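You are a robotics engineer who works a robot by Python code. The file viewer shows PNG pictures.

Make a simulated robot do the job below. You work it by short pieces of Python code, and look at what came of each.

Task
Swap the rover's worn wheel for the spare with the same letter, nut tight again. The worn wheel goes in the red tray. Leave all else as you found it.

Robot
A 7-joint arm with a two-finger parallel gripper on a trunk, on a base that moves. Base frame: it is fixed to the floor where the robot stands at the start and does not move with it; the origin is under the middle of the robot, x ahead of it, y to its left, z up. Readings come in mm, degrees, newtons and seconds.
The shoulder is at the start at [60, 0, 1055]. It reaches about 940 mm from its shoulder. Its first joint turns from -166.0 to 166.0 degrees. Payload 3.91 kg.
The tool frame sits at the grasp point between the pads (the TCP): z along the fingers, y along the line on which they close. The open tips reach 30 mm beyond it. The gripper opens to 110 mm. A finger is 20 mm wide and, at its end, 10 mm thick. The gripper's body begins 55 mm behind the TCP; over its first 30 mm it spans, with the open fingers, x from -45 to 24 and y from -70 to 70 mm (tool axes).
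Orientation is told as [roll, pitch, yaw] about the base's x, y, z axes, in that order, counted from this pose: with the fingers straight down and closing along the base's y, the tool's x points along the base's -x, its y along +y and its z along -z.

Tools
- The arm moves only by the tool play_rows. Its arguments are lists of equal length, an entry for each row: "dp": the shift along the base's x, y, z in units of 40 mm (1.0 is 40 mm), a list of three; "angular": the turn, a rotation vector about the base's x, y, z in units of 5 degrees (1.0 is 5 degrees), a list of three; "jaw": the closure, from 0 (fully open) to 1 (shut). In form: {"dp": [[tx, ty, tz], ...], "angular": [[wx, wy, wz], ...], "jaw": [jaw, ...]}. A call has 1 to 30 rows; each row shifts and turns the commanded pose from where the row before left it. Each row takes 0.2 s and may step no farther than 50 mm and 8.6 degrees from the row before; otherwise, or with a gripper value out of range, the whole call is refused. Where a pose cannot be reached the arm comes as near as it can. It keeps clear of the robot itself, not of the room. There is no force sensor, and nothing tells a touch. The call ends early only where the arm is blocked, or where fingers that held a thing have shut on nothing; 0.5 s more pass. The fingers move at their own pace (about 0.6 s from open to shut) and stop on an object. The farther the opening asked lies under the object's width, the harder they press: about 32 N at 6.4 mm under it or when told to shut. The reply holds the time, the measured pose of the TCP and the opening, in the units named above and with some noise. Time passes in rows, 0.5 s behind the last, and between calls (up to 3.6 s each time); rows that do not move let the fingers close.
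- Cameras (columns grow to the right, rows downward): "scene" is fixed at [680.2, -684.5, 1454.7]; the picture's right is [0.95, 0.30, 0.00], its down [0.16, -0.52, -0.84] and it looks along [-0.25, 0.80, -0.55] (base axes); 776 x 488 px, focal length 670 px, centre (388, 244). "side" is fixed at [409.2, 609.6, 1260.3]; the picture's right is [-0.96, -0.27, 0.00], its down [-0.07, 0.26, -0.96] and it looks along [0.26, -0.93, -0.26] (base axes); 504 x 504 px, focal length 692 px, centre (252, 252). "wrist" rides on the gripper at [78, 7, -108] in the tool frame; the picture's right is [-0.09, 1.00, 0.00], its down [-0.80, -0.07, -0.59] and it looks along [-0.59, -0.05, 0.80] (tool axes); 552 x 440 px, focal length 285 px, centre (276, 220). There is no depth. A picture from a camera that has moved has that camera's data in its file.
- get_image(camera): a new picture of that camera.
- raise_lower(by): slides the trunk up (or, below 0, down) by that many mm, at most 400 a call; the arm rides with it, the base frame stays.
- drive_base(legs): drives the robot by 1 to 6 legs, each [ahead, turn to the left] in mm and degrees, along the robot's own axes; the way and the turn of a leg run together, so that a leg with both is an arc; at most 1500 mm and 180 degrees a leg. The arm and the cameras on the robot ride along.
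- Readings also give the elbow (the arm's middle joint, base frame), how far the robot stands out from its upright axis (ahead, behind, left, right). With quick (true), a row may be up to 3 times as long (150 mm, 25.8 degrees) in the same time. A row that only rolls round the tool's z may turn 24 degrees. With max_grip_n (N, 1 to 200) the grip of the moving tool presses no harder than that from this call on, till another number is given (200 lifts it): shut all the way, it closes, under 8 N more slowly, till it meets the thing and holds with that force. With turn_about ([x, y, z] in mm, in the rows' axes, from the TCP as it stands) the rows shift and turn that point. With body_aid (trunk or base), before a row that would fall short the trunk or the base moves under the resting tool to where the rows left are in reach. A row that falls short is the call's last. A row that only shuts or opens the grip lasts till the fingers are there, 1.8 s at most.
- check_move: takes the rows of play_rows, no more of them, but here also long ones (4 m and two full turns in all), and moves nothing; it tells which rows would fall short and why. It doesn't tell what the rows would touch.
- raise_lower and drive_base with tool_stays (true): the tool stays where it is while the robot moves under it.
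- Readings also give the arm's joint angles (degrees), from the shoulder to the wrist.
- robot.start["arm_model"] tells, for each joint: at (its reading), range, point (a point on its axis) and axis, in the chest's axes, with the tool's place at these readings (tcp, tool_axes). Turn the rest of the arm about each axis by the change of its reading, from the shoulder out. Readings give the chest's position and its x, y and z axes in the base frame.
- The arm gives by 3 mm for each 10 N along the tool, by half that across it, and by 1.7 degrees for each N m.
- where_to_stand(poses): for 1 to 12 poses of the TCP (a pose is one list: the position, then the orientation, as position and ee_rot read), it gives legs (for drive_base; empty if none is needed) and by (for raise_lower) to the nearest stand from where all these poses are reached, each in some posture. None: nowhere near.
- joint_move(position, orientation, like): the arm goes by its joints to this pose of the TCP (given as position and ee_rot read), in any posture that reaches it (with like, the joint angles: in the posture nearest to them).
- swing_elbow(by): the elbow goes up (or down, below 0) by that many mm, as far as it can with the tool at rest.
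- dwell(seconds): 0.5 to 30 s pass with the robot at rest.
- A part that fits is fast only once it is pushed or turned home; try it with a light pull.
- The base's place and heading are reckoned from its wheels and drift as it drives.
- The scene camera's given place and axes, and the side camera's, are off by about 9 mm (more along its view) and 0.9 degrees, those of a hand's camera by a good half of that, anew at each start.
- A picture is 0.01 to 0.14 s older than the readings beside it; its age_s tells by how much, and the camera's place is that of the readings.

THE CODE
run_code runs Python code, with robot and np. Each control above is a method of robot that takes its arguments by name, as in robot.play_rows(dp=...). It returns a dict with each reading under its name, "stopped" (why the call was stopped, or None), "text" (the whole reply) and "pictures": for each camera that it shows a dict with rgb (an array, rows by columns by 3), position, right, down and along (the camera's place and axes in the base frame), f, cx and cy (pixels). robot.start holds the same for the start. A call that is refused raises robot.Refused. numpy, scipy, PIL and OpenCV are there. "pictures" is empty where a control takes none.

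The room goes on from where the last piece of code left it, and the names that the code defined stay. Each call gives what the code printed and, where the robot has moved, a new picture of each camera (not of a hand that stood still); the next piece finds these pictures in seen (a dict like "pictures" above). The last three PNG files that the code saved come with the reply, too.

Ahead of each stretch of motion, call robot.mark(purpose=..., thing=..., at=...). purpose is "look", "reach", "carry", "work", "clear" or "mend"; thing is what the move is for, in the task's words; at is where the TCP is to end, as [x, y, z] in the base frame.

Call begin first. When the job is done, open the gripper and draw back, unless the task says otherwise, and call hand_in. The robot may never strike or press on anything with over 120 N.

Request:
begin()

```text
The code runs in /workdir/runs/start0.
time_s: 0.0
position: [275.9, -221.8, 1166.3]
ee_rot: [0.0, 0.0, 0.0]
grip_width: 109.8
joint angles: [4.9, -14.1, -33.7, 117.9, -8.1, 74.0, -35.6]
elbow: [-5.7, -16.1, 1430.7]
trunk travel left (down, up): [-500.0, 110.0]
robot x, y, heading: [-1.6, 0.2, 0.1]
stands out: [329.0, 250.0, 258.0, 292.0]
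chest position: [0.7, -0.6, 1054.2]
chest axes: [[1.0, 0.0, 0.0], [0.0, 1.0, 0.0], [0.0, 0.0, 1.0]]
at 0 s; pictures: scene, wrist, side
```

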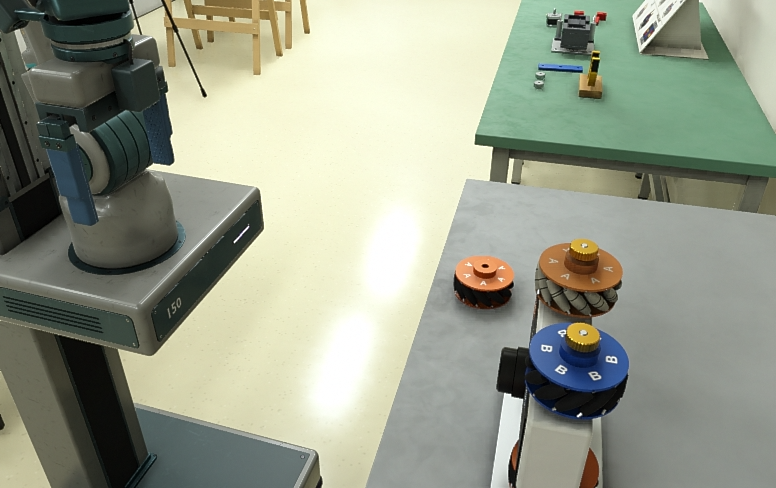

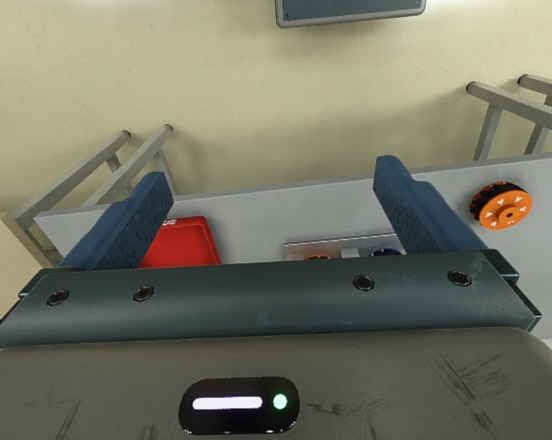

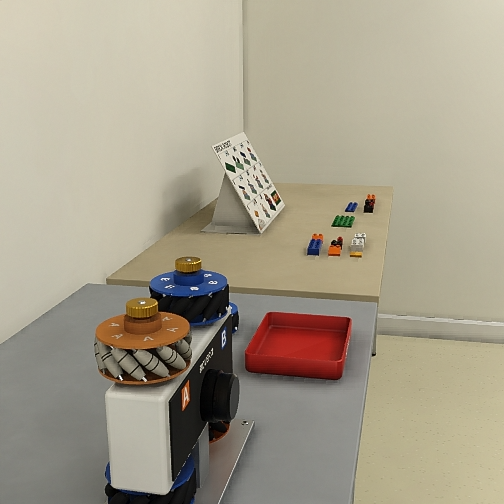

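```python
from PIL import Image
import json
st=robot.start
print(st.keys())
for k,v in st.items():
    if k!='pictures': print(k, v)
for c,p in st['pictures'].items():
    print(c,{k:v for k,v in p.items() if k!='rgb'})
def crop(p,box,s,name):
    im=Image.fromarray(np.asarray(p['rgb']).astype(np.uint8)).crop(box)
    im=im.resize((int(im.width*s),int(im.height*s)),Image.LANCZOS); im.save(name)
P=st['pictures']
crop(P['scene'],(430,220,680,488),4,'a.png')
crop(P['side'],(70,240,290,504),4,'b.png')
crop(P['wrist'],(0,100,552,300),2.5,'c.png')
```

```text
dict_keys(['stopped', 'text', 'time_s', 'position', 'ee_rot', 'grip_width', 'joint angles', 'elbow', 'trunk travel left (down, up)', 'robot x, y, heading', 'stands out', 'chest position', 'chest axes', 'pictures', 'arm_model'])
stopped None
text time_s: 0.0
position: [275.9, -221.8, 1166.3]
ee_rot: [0.0, 0.0, 0.0]
grip_width: 109.8
joint angles: [4.9, -14.1, -33.7, 117.9, -8.1, 74.0, -35.6]
elbow: [-5.7, -16.1, 1430.7]
trunk travel left (down, up): [-500.0, 110.0]
robot x, y, heading: [-1.6, 0.2, 0.1]
stands out: [329.0, 250.0, 258.0, 292.0]
chest position: [0.7, -0.6, 1054.2]
chest axes: [[1.0, 0.0, 0.0], [0.0, 1.0, 0.0], [0.0, 0.0, 1.0]]
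time_s 0.0
position [275.9, -221.8, 1166.3]
ee_rot [0.0, 0.0, 0.0]
grip_width 109.8
joint angles [4.9, -14.1, -33.7, 117.9, -8.1, 74.0, -35.6]
elbow [-5.7, -16.1, 1430.7]
trunk travel left (down, up) [-500.0, 110.0]
robot x, y, heading [-1.6, 0.2, 0.1]
stands out [329.0, 250.0, 258.0, 292.0]
chest position [0.7, -0.6, 1054.2]
chest axes [[1.0, 0.0, 0.0], [0.0, 1.0, 0.0], [0.0, 0.0, 1.0]]
arm_model {'at': [4.93, -14.13, -33.68, 117.94, -8.09, 74.05, -35.56], 'range': [[-164.0, 164.0], [-84.0, 118.0], [-147.0, 147.0], [2.0, 147.0], [-164.0, 164.0], [-115.0, 115.0], [-172.0, 172.0]], 'point': [[60.0, 0.0, -159.9], [60.0, 0.0, 0.1], [32.3, 2.4, 110.6], [-3.8, -15.6, 376.2], [89.1, -88.5, 381.4], [275.2, -221.6, 316.0], [275.2, -221.6, 246.0]], 'axis': [[0.0, 0.0, -1.0], [0.0859, 0.9963, 0.0], [-0.2432, 0.021, 0.9697], [0.6073, 0.7829, 0.1354], [0.7821, -0.5592, -0.2749], [0.5816, 0.8135, 0.0], [0.0, 0.0001, -1.0]], 'slides': [False, False, False, False, False, False, False], 'tcp': [275.2, -221.6, 111.0], 'tool_axes': [[-1.0, 0.0001, 0.0], [0.0001, 1.0, 0.0001], [0.0, 0.0001, -1.0]]}
scene {'position': array([ 680.2, -684.5, 1454.7]), 'right': array([0.9539, 0.3   , 0.    ]), 'down': array([ 0.1639, -0.5213, -0.8375]), 'along': array([-0.2512,  0.7989, -0.5465]), 'f': 670.4, 'cx': 388.0, 'cy': 244.0, 'age_s': 0.037}
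wrist {'position': array([ 197.5, -214.7, 1274.7]), 'right': array([8.87e-02, 9.96e-01, 9.00e-04]), 'down': array([ 0.8006, -0.0719,  0.5949]), 'along': array([ 0.5927, -0.052 , -0.8038]), 'f': 285.0, 'cx': 276.0, 'cy': 220.0, 'age_s': 0.032}
side {'position': array([ 409.2,  609.6, 1260.3]), 'right': array([-0.9637, -0.267 ,  0.    ]), 'down': array([-0.0707,  0.2551, -0.9643]), 'along': array([ 0.2575, -0.9293, -0.2647]), 'f': 692.4, 'cx': 252.0, 'cy': 252.0, 'age_s': 0.023}
at 0 s; pictures: a.png, b.png, c.png
```

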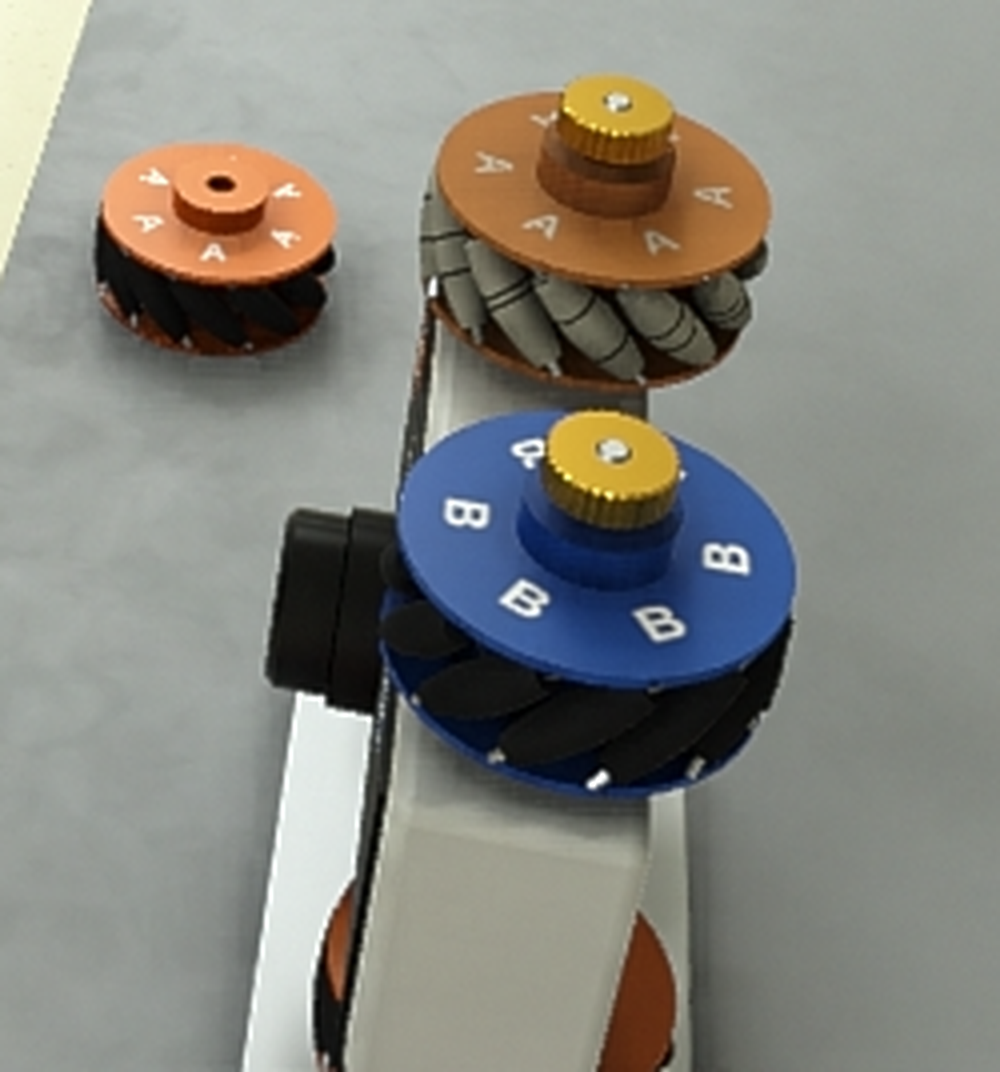

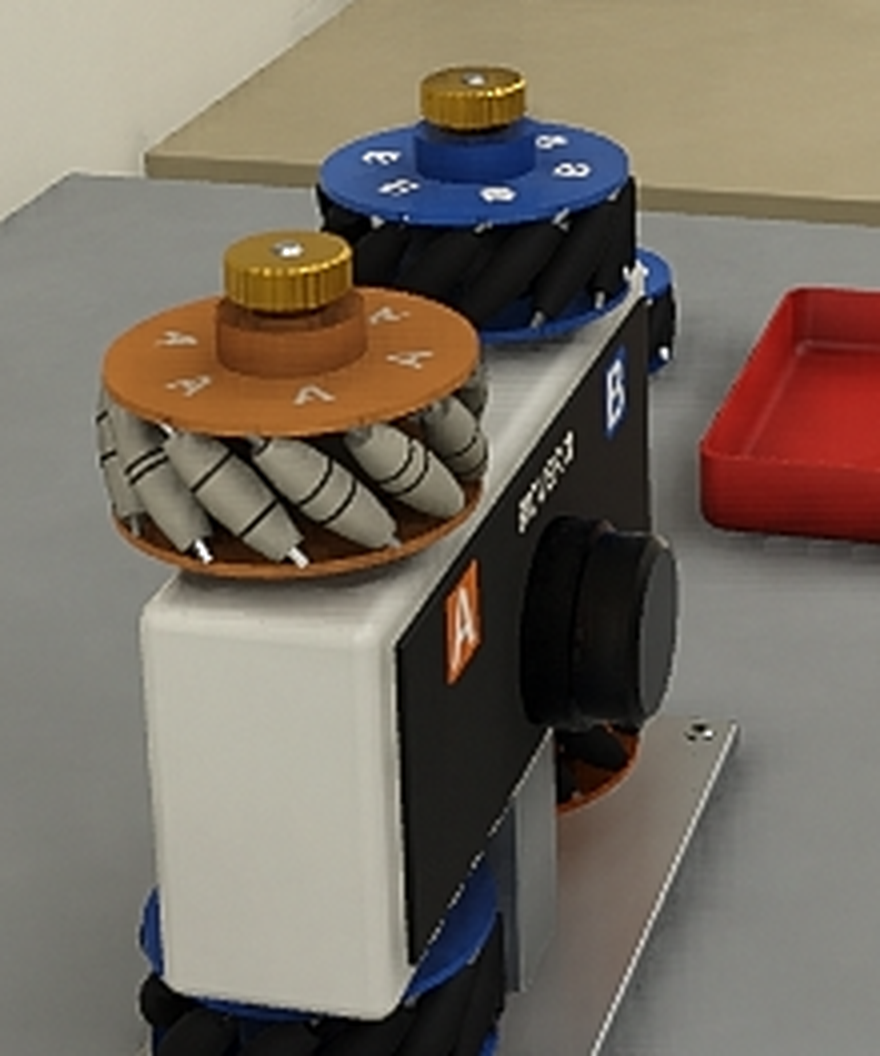

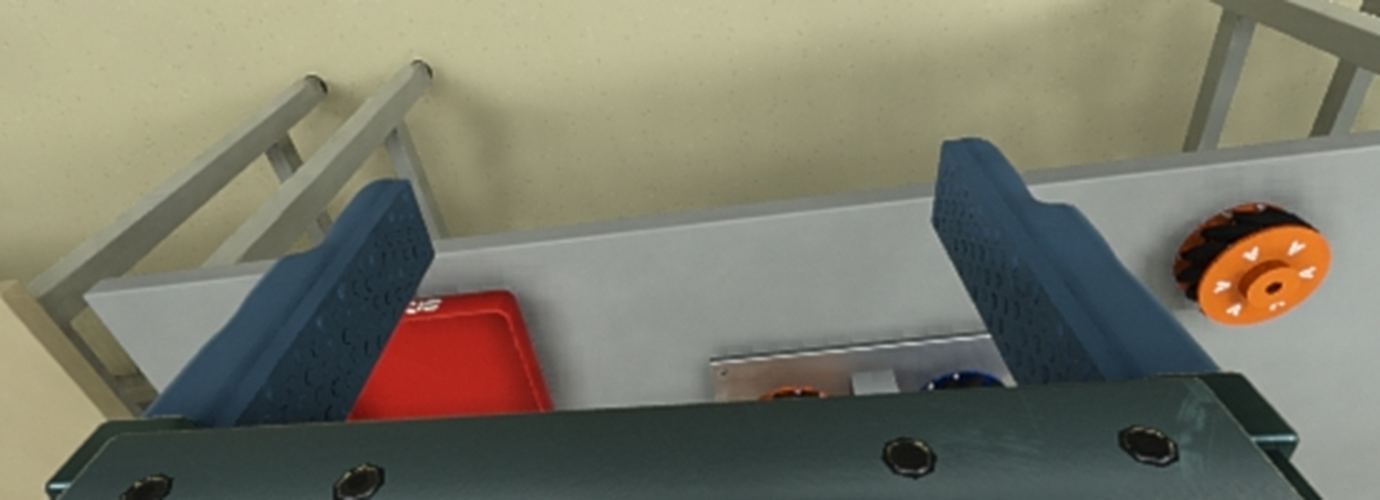

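```python
def ray(p,u,v):
    d=np.array(p['along'])+np.array(p['right'])*(u-p['cx'])/p['f']+np.array(p['down'])*(v-p['cy'])/p['f']
    return np.array(p['position'],float), d/np.linalg.norm(d)
def tri(*obs):
    A=np.zeros((3,3));b=np.zeros(3);R=[ray(*o) for o in obs]
    for o,d in R:
        M=np.eye(3)-np.outer(d,d);A+=M;b+=M@o
    x=np.linalg.solve(A,b)
    return x.round(1),[round(float(np.linalg.norm(np.cross(x-o,d))),1) for o,d in R]
def onz(p,u,v,z):
    o,d=ray(p,u,v); return o+d*(z-o[2])/d[2]
def proj(p,x):
    r=np.array(x,float)-p['position']; z=r@p['along']
    return np.stack([p['cx']+p['f']*(r@p['right'])/z, p['cy']+p['f']*(r@p['down'])/z],-1)
S,D,W=P['scene'],P['side'],P['wrist']
print('nutA',tri((S,584.5,245.3),(D,142.2,302.5)))
print('nutB',tri((S,583.3,332.8),(D,188.8,259.5)))
print('spare',tri((S,485.3,265.8),(W,509.2,215.2)))
print('screw',tri((D,70+698/4,240+732/4),(W,724/2.5,100+372/2.5)))
print('plate corner',tri((D,70+738/4,240+721/4),(W,711/2.5,100+361/2.5)))
print('table corner',tri((D,377,302),(W,86/2.5,100+294/2.5)))
crop(P['side'],(220,280,400,420),5,'a.png')
crop(P['side'],(85,285,205,395),8,'b.png')
crop(P['scene'],(525,230,635,325),8,'c.png')
```

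```text
nutA (array([ 698. ,    1.3, 1027.4]), [5.1, 5.1])
nutB (array([ 707.1, -157.2, 1027.8]), [4.9, 4.9])
spare (array([561.7, 213.4, 825.4]), [4.5, 4.5])
screw (array([ 651. , -222.4,  776.2]), [0.6, 0.6])
plate corner (array([ 638.9, -233.9,  775. ]), [0.6, 0.6])
table corner (array([ 518.5, -771.9,  775.1]), [5.0, 5.0])
at 0 s; pictures: a.png, b.png, c.png
```

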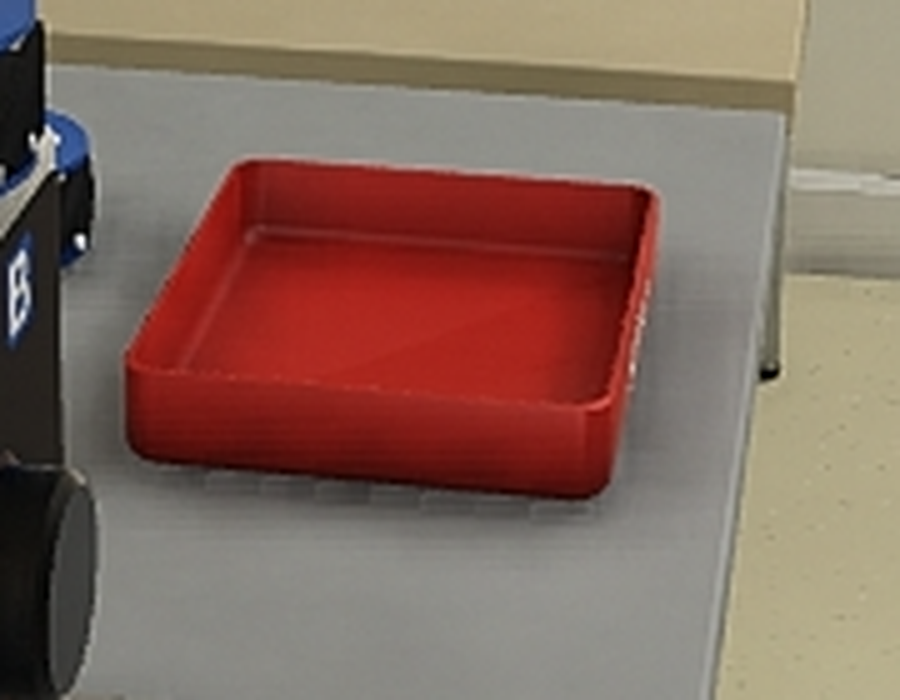

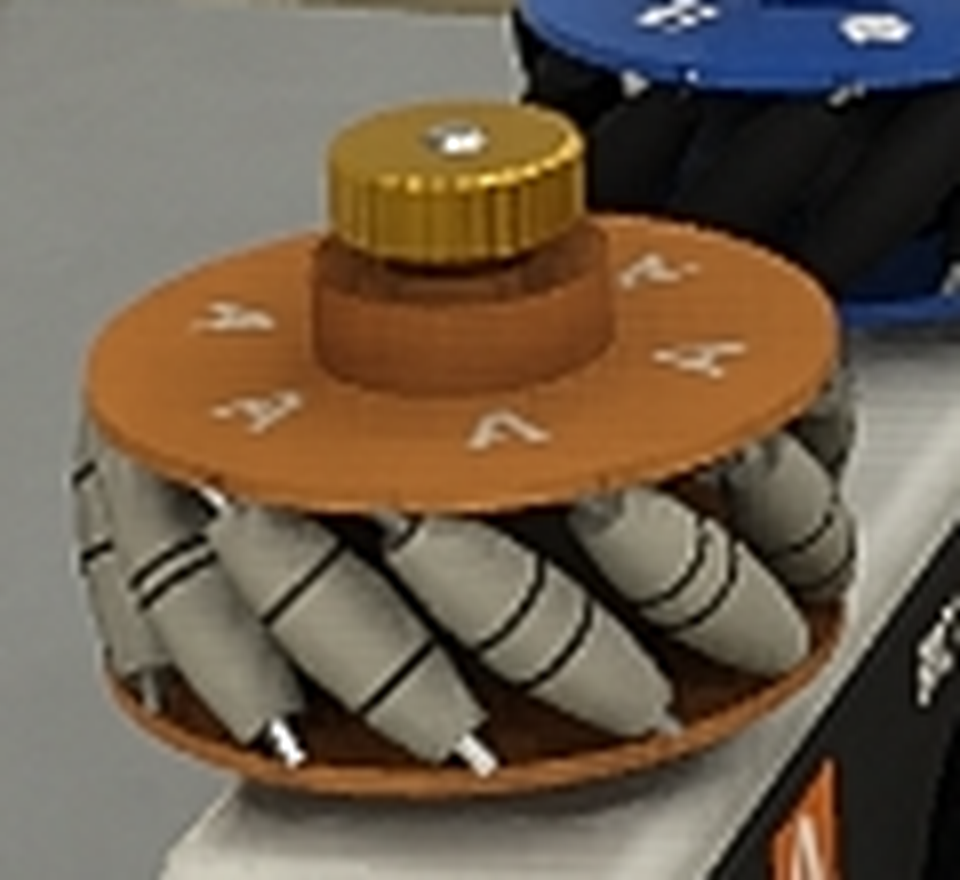

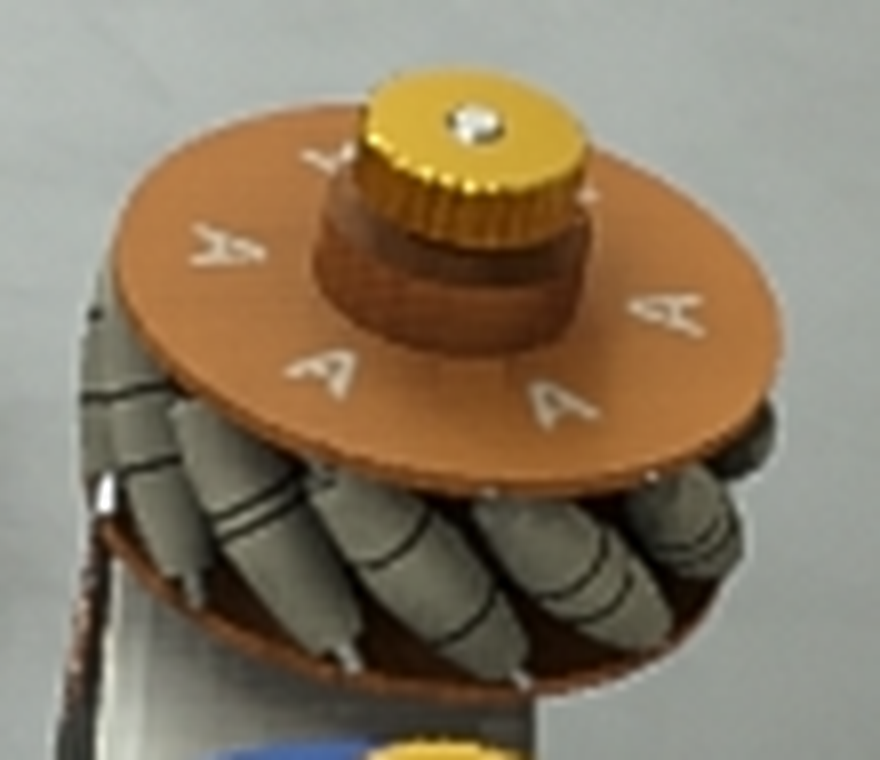

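```python
from scipy.spatial.transform import Rotation as Rot
R0=np.diag([-1.,1,-1])
def Rtool(e): return Rot.from_euler('xyz',e,degrees=True).as_matrix()@R0
Rt=Rtool(st['ee_rot']); t=np.array(st['position'])
for y in (-55,55):
    for x in (-10,10):
        print(x,y,proj(W,t+Rt@np.array([x,y,30])).round(1))
print('cam in tool',Rt.T@(W['position']-t),Rt.T@W['right'],Rt.T@W['down'],Rt.T@W['along'])
crop(W,(110,150,210,250),9,'a.png')
crop(W,(350,135,450,235),9,'b.png')
crop(S,(20,40,200,240),5,'c.png')
for y in (-55,55):
    for x in (-10,10):
        print('scene',x,y,proj(S,t+Rt@np.array([x,y,30])).round(1),proj(S,t+Rt@np.array([x,y*65/55,30])).round(1))
print(robot.where_to_stand(poses=[[698,1,1045,0,0,0],[698,1,1130,0,0,0],[562,213,835,0,0,0],[620,-450,840,0,0,0],[570,100,805,0,0,0]])['text'])
for yaw in (-140,-160,-170):
    r=robot.check_move(dp=[[(698-275.9)/40,(1+221.8)/40,(1110-1166.3)/40]],angular=[[0,0,yaw/5]],jaw=[0.4]); print(r)
for c in [(244.5,351),(340.5,361.5),(351.5,317.5),(267.5,311.5)]:
    print(onz(D,*c,772+35).round(0))
for c in [(245.5,371),(341,379.5)]:
    print(onz(D,*c,772).round(0))
```

```text
-10 -55 [183.5 207.9]
10 -55 [173.2 177.5]
-10 55 [374.  193.5]
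10 55 [378.4 160.8]
cam in tool [  78.4    7.1 -108.4] [-8.87e-02  9.96e-01 -9.00e-04] [-0.8006 -0.0719 -0.5949] [-0.5927 -0.052   0.8038]
scene -10 -55 [103.8 232.2] [ 96.6 238. ]
scene 10 -55 [ 85.  228.7] [ 77.6 234.4]
scene -10 55 [172.4 177.8] [177.8 173.5]
scene 10 55 [155.5 175.1] [161.  170.9]
legs: [[0.0, -26.6], [167.7, 0.0], [0.0, 26.6]]
by: 0.0
{'stopped': None, 'text': 'every row is in reach', 'every row is in reach': '', 'pictures': {}}
{'stopped': None, 'text': 'every row is in reach', 'every row is in reach': '', 'pictures': {}}
{'stopped': None, 'text': 'every row is in reach', 'every row is in reach': '', 'pictures': {}}
[ 700. -392.  807.]
[ 543. -393.  807.]
[ 552. -592.  807.]
[ 709. -582.  807.]
[ 698. -392.  772.]
[ 542. -402.  772.]
at 0 s; pictures: scene, wrist, side, a.png, b.png, c.png
```

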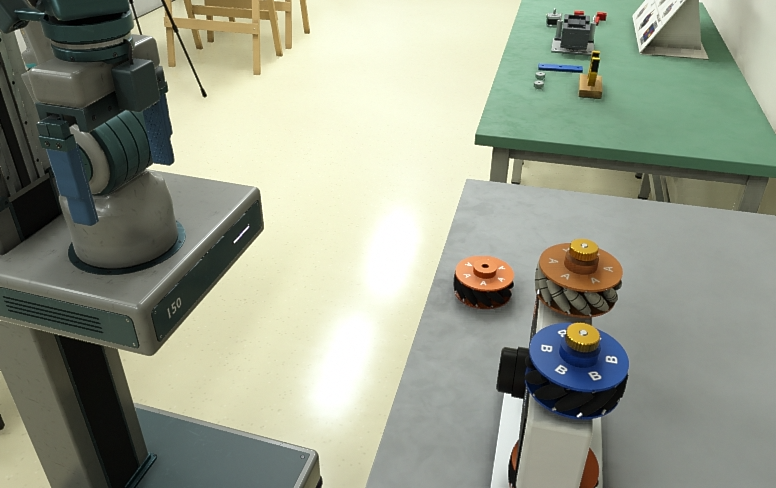

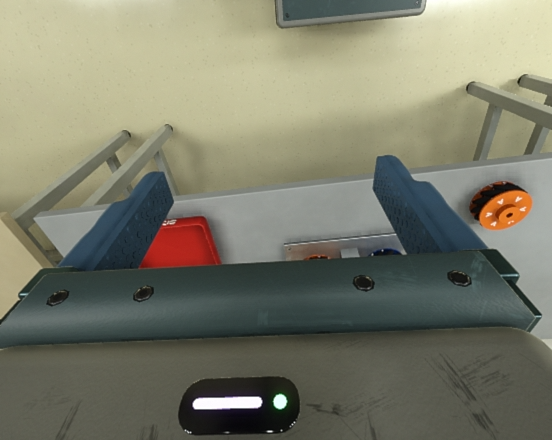

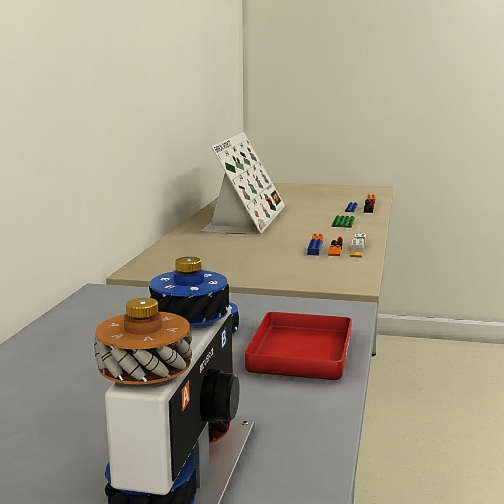

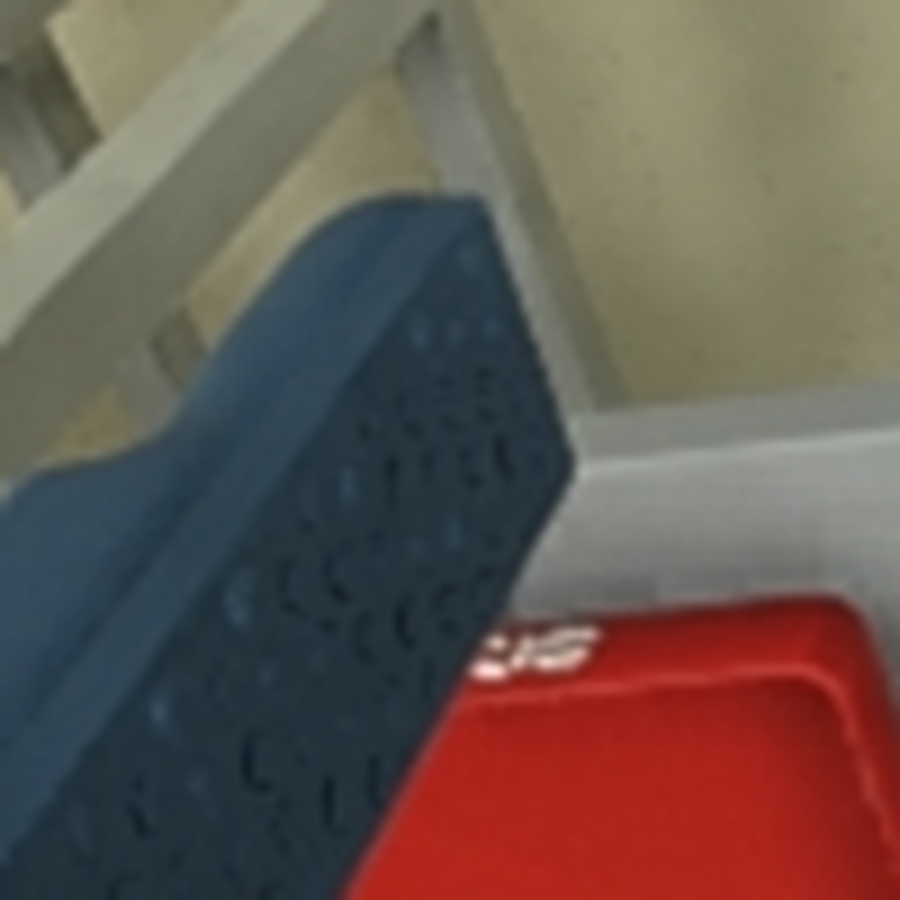

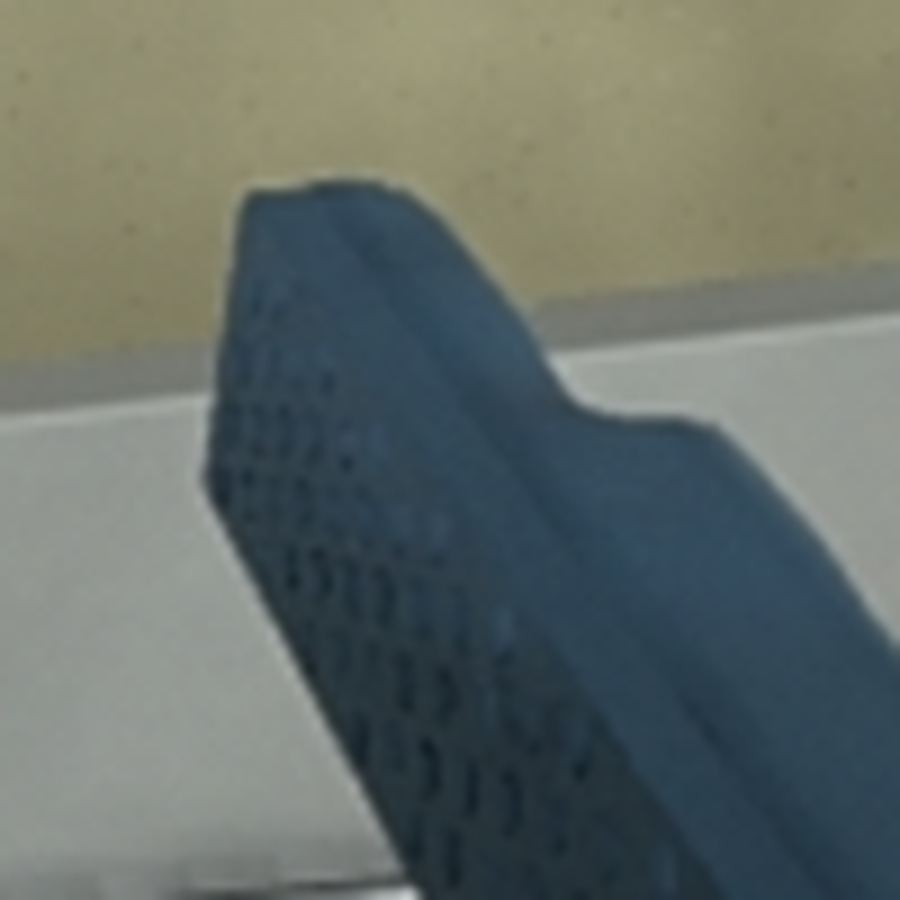

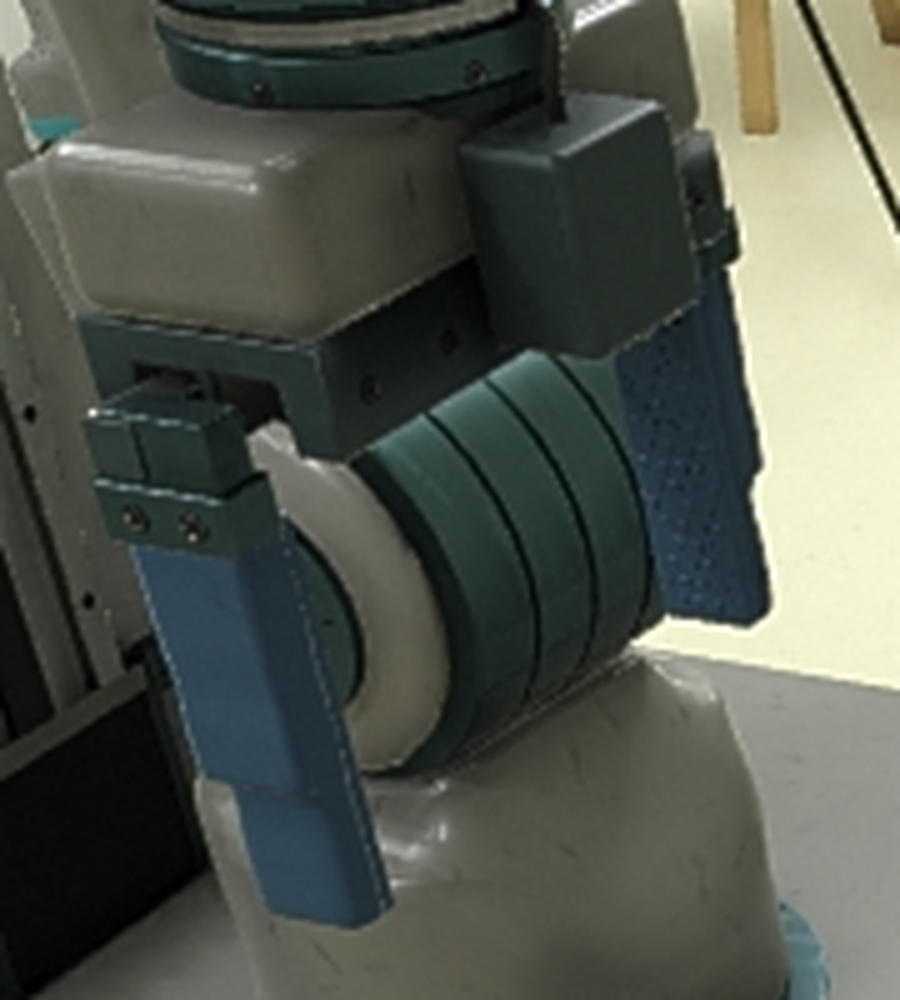

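```python
for P_ in ([698,1,1045,0,0,0],[698,1,1130,0,0,0],[698,1,1150,0,0,0],[562,213,835,0,0,0],[625,-490,840,0,0,0],[610,-460,840,0,0,0],[570,100,805,0,0,0]):
    r=robot.check_move(dp=[((np.array(P_[:3])-t)/40).tolist()],angular=[[0,0,0]],jaw=[0.4])
    print(P_,robot.where_to_stand(poses=[P_])['text'].replace('\n',' '),'|',r['text'])
```

```text
[698, 1, 1045, 0, 0, 0] legs: [[75.0, 0.0]] by: 100.0 | every row is in reach
[698, 1, 1130, 0, 0, 0] legs: [[150.0, 0.0]] by: 0.0 | every row is in reach
[698, 1, 1150, 0, 0, 0] legs: [[150.0, 0.0]] by: 0.0 | every row is in reach
[562, 213, 835, 0, 0, 0] legs: [] by: 0.0 | every row is in reach
[625, -490, 840, 0, 0, 0] legs: [[0.0, -26.6], [167.7, 0.0], [0.0, 26.6]] by: 0.0 | would fall short: row 1 (row 1: the arm is stretched; short by 18.0 mm and 0.0 degrees; no clear posture reaches the last pose from here; it does with the base 100.0 mm ahead and 0.0 to the left; it does with the tool turned by [0.0, -30.0, 0.0] degrees about the base axes; with body_aid the robot looks for a place from which the rows are in reach)
[610, -460, 840, 0, 0, 0] legs: [[0.0, -26.6], [167.7, 0.0], [0.0, 26.6]] by: 0.0 | every row is in reach
[570, 100, 805, 0, 0, 0] legs: [] by: 0.0 | every row is in reach
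at 0 s; pictures: scene, wrist, side
```

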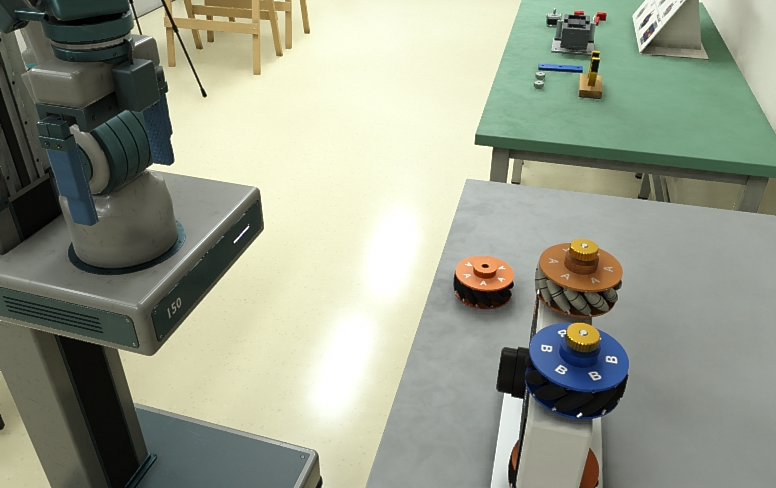

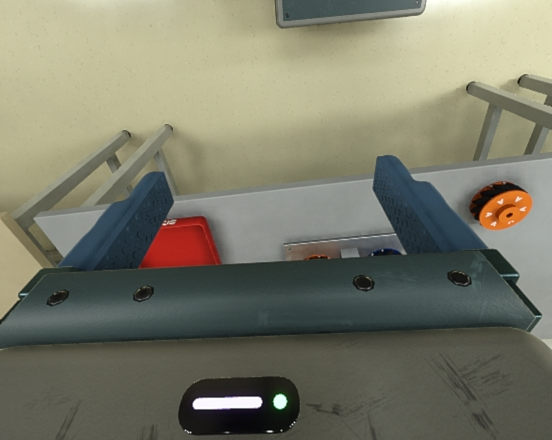

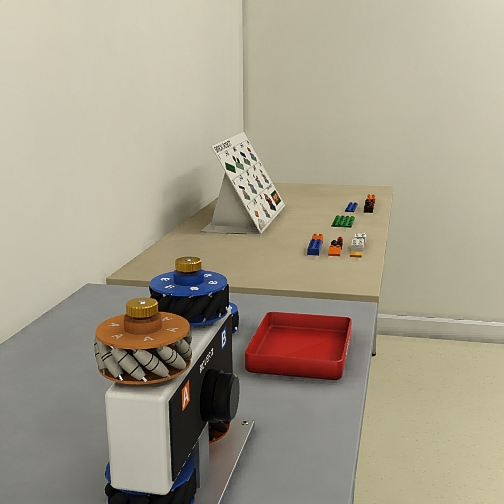

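```python
LOG=[]
def rd(r):
    print({k:r[k] for k in ('stopped','time_s','position','ee_rot','grip_width','joint angles','robot x, y, heading','chest position') if k in r})
robot.mark(purpose='reach',thing='nut of the worn wheel',at=[386,-222,1166])
r=robot.drive_base(legs=[[110,0]]); print(r['text'])
g=robot.get_image(camera='wrist'); print(g.keys(), g['text'])
```

```text
time_s: 1.6
position: [383.6, -220.8, 1167.2]
ee_rot: [0.0, 0.0, 0.1]
grip_width: 109.8
joint angles: [4.9, -14.1, -33.7, 117.9, -8.1, 74.0, -35.6]
elbow: [102.4, -17.5, 1431.6]
trunk travel left (down, up): [-500.0, 110.0]
robot x, y, heading: [107.2, -1.1, 0.2]
stands out: [329.0, 250.0, 258.0, 292.0]
chest position: [108.2, 0.8, 1055.9]
chest axes: [[1.0, 0.0019, 0.0003], [-0.0019, 1.0, 0.0], [-0.0003, 0.0, 1.0]]
dict_keys(['stopped', 'text', 'taken', 'pictures']) taken
at 2 s; pictures: scene, wrist, side
```

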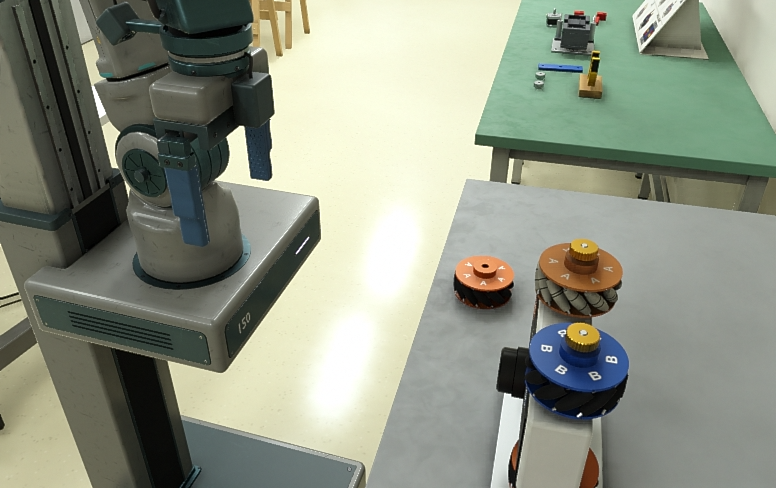

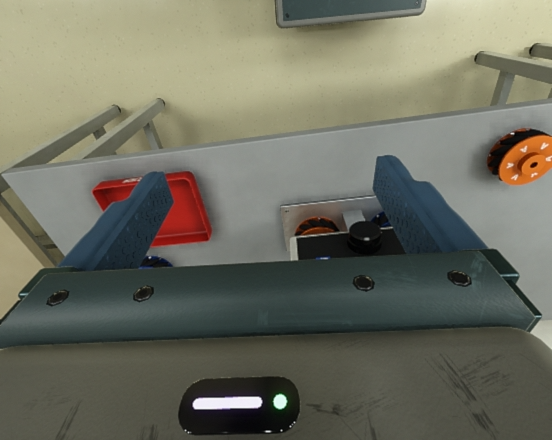

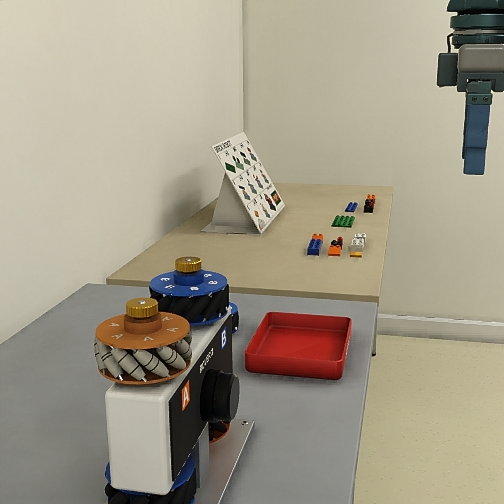

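```python
import pickle
from scipy.ndimage import gaussian_filter1d
SN={}
def avgpic(cam,n=4):
    ps=[robot.get_image(camera=cam)['pictures'][cam] for _ in range(n)]
    p=dict(ps[-1]); p['rgb']=np.mean([np.asarray(q['rgb'],float) for q in ps],0)
    for k in ('position','right','down','along'): p[k]=np.mean([q[k] for q in ps],0)
    p['sd']=np.std([q['position'] for q in ps],0)
    return p
def snap(name,r=None,n=4):
    s={c:avgpic(c,n) for c in ('wrist','scene','side')}
    s['cmd']=cmd.copy(); s['r']={k:v for k,v in r.items() if k!='pictures'} if r else None
    SN[name]=s; return s
cmd=np.array([383.6,-220.8,1167.2,0.1]); jawc=0.0
s=snap('drive',r,6); print(s['wrist']['position'],s['wrist']['sd'])
def J(w): return float(np.clip(1-w/110.,0,1))
def plan(wps,vmax=42.,wmax=8.3,acc=14.,blend=25.,vend=None):
    # wps: [x,y,z,yaw,jaw]; smooth path, eased at both ends
    pts=np.array([list(cmd)+[jawc]]+[list(w) for w in wps],float)
    def cost(d): return np.maximum(np.linalg.norm(d[:,:3],axis=1),np.abs(d[:,3])*vmax/wmax)
    L=np.r_[0,np.cumsum(np.maximum(cost(np.diff(pts,axis=0)),1e-6))]
    n=max(int(L[-1]*2),20); u=np.linspace(0,L[-1],n)
    q=np.stack([np.interp(u,L,pts[:,i]) for i in range(5)],1)
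    if len(wps)>1 and blend>0:
        ext=np.vstack([2*q[0]-q[:0:-1],q,2*q[-1]-q[-2::-1]])
        q=gaussian_filter1d(ext,blend/2/(u[1]-u[0]),axis=0,truncate=2.5,mode='nearest')[n-1:2*n-1]
    Ls=np.r_[0,np.cumsum(cost(np.diff(q,axis=0))+1e-9)]
    mid=(Ls[1:]+Ls[:-1])/2
    v=np.minimum(vmax,np.minimum(np.sqrt(2*acc*mid),np.sqrt(2*(vend or acc)*(Ls[-1]-mid))))
    T=np.r_[0,np.cumsum(np.diff(Ls)/v)]; N=max(1,int(np.ceil(T[-1])))
    tt=np.linspace(0,T[-1],N+1)
    out=np.stack([np.interp(tt,T,q[:,i]) for i in range(5)],1); out[0]=pts[0]; out[-1]=pts[-1]
    return out
def play(path,check=False,**kw):
    global cmd,jawc
    path=np.array(path,float); r=None
    for i in range(0,len(path)-1,30):
        seg=path[i:i+31]; d=np.diff(seg,axis=0)
        a=dict(dp=(d[:,:3]/40).tolist(),angular=[[0,0,float(x)/5] for x in d[:,3]],jaw=np.clip(seg[1:,4],0,1).tolist())
        if check: return robot.check_move(**a)['text']
        r=robot.play_rows(**a,**kw)
        cmd=seg[-1,:4].copy(); jawc=float(seg[-1,4]); LOG.append((cmd.copy(),{k:v for k,v in r.items() if k!='pictures'}))
        if r['stopped']: print('STOPPED',r['text']); break
    print('cmd',cmd.round(2),'rows',len(path)-1); rd(r); return r
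p=plan([[698,1,1100,-150,J(60)]]); print(len(p),play(p,check=True))
robot.mark(purpose='reach',thing='nut of the worn wheel',at=[698,1,1045])
r=play(p); s=snap('hover',r)
crop(s['wrist'],(176,60,376,260),5,'a.png')
crop(s['side'],(70,200,220,360),6,'b.png')
crop(s['scene'],(510,140,660,300),6,'c.png')
```

```text
[ 306.2 -214.  1274.3] [0. 0. 0.]
22 every row is in reach
cmd [ 6.98e+02  1.00e+00  1.10e+03 -1.50e+02] rows 21
{'stopped': None, 'time_s': 6.4, 'position': [697.5, 2.6, 1097.4], 'ee_rot': [0.0, 0.1, -150.1], 'grip_width': 58.9, 'joint angles': [-12.4, 24.6, -17.2, 86.1, 7.5, 70.5, 144.3], 'robot x, y, heading': [107.3, -1.1, 0.2], 'chest position': [107.4, 0.7, 1054.5]}
at 6 s; pictures: scene, wrist, side, a.png, b.png, c.png
```

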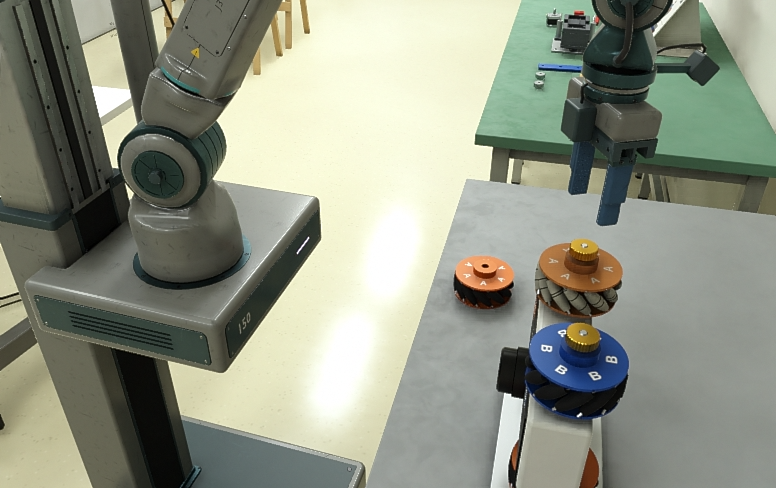

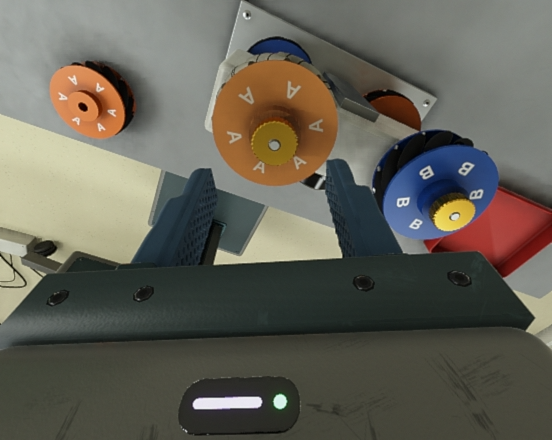

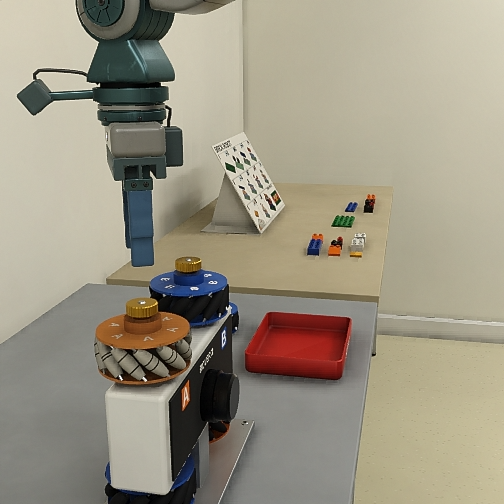

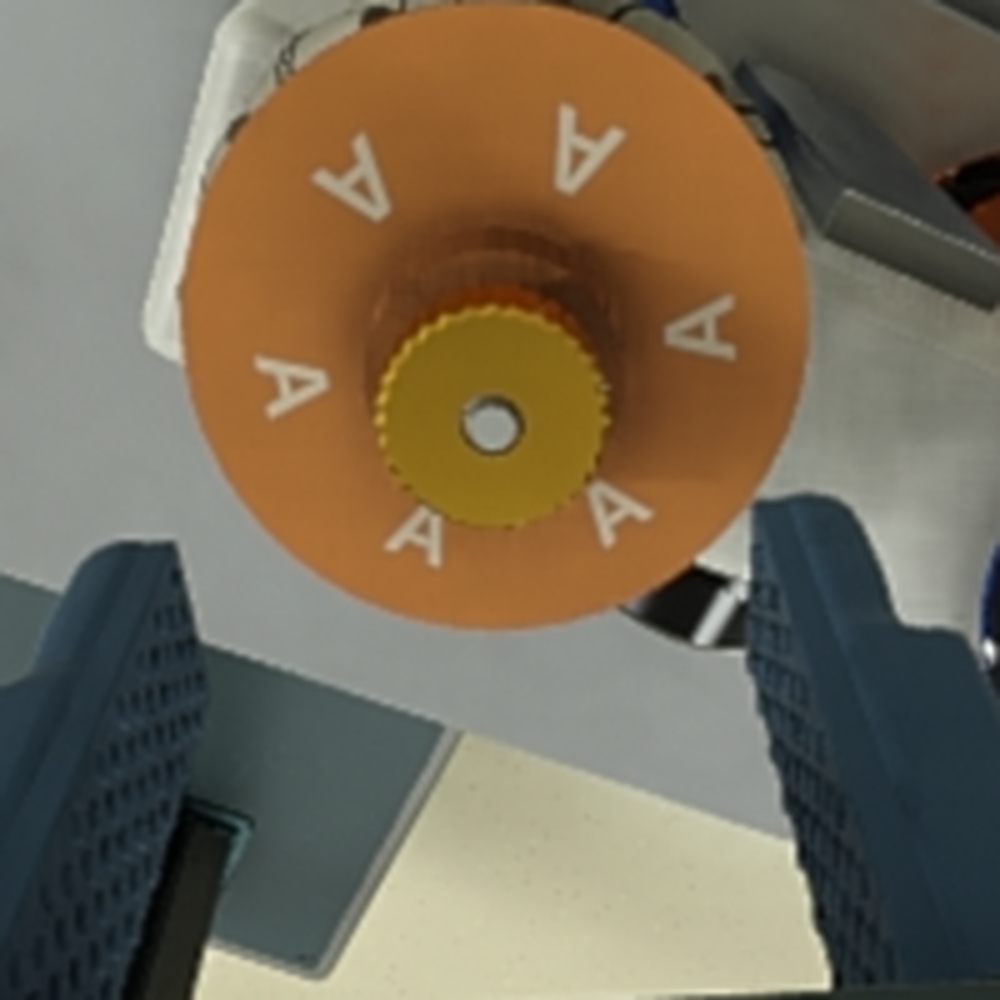

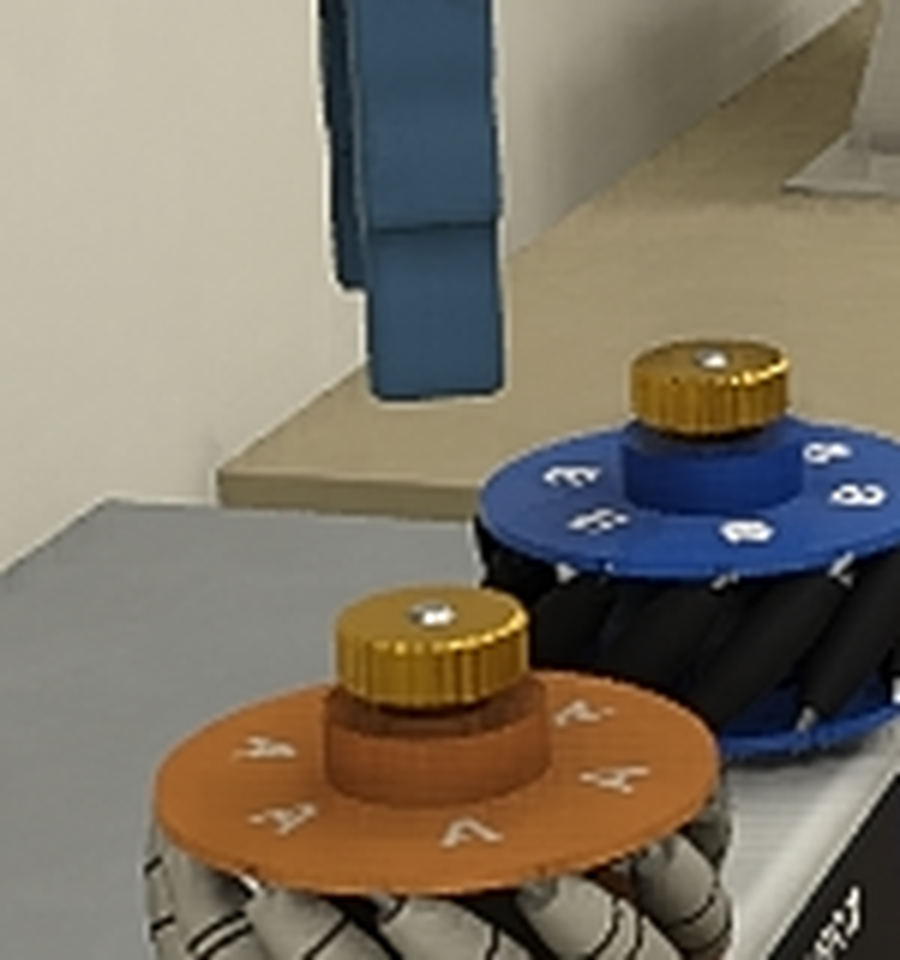

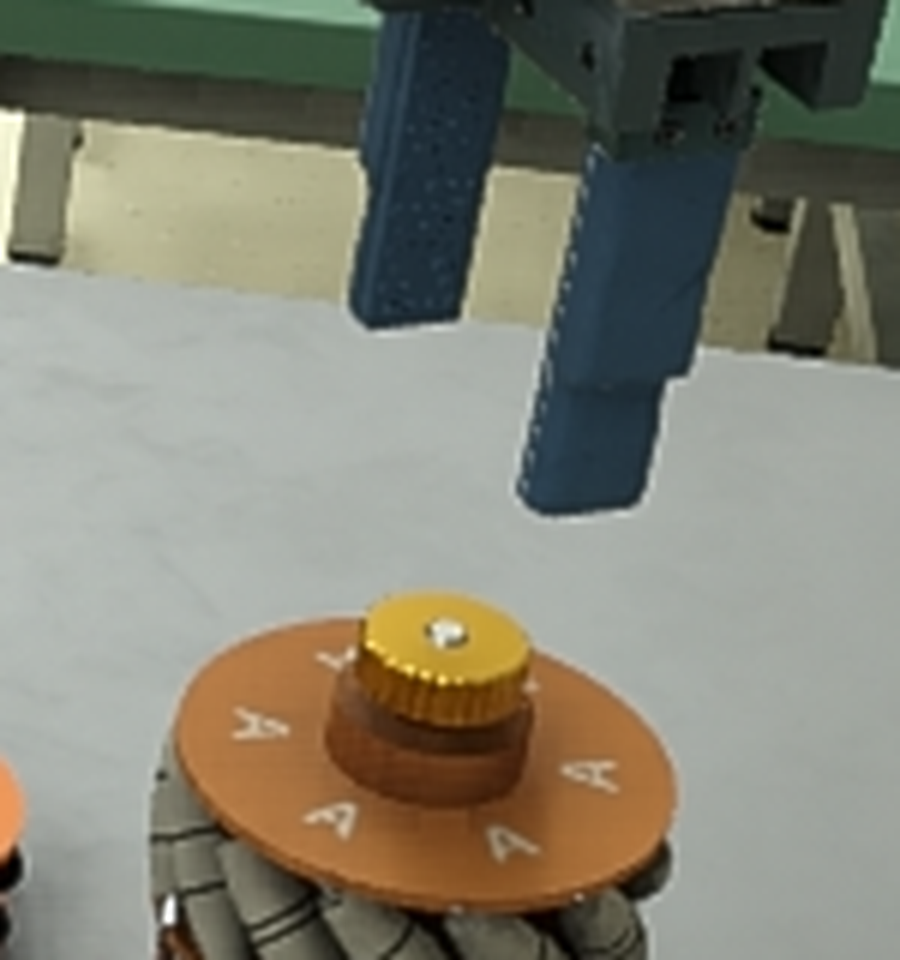

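```python
from PIL import ImageDraw
def tiles(items,name,half=12,s=12,cols=5):
    T=2*half*s; rows=(len(items)+cols-1)//cols
    out=Image.new('RGB',(T*min(cols,len(items)),T*rows))
    for i,(p,u,v,lab) in enumerate(items):
        im=Image.fromarray(np.clip(np.asarray(p['rgb']),0,255).astype(np.uint8)).transform((T,T),Image.EXTENT,(u-half,v-half,u+half,v+half),Image.BICUBIC)
        d=ImageDraw.Draw(im); c=T/2
        for a,b in ((4,14),(-14,-4)):
            d.line([c+a,c,c+b,c],fill=(255,0,255)); d.line([c,c+a,c,c+b],fill=(255,0,255))
        d.text((3,3),f'{lab} {u:.1f},{v:.1f}',fill=(0,255,0)); d.rectangle([0,0,T-1,T-1],outline=(0,0,0))
        out.paste(im,((i%cols)*T,(i//cols)*T))
    out.save(name)
H=SN['hover'];Dr=SN['drive']
tiles([(H['wrist'],274.4,145.3,'nutA'),(H['wrist'],455,216.5,'nutB'),(H['wrist'],83,106.5,'spare'),(H['wrist'],247,15.5,'scr'),(H['wrist'],427,103.5,'scr'),
(Dr['wrist'],534,165.5,'spare'),(Dr['wrist'],286,211.5,'screw'),(W,509.2,215.2,'spare'),(W,289.6,248.8,'screw'),(Dr['side'],244.5,423,'screw'),
(Dr['scene'],485.3,265.8,'spare'),(Dr['scene'],584.4,245.3,'A'),(Dr['scene'],583.3,332.8,'B'),(Dr['side'],142.2,302.5,'A'),(Dr['side'],188.6,259.6,'B')],'a.png',half=10,s=12)
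tiles([(Dr['scene'],197,238,'n'),(Dr['scene'],260,175,'f'),(Dr['side'],474,165,'n')],'b.png',half=20,s=11)
print(H['wrist']['position'])
```

```text
[ 770.    34.8 1206.8]
at 6 s; pictures: a.png, b.png
```

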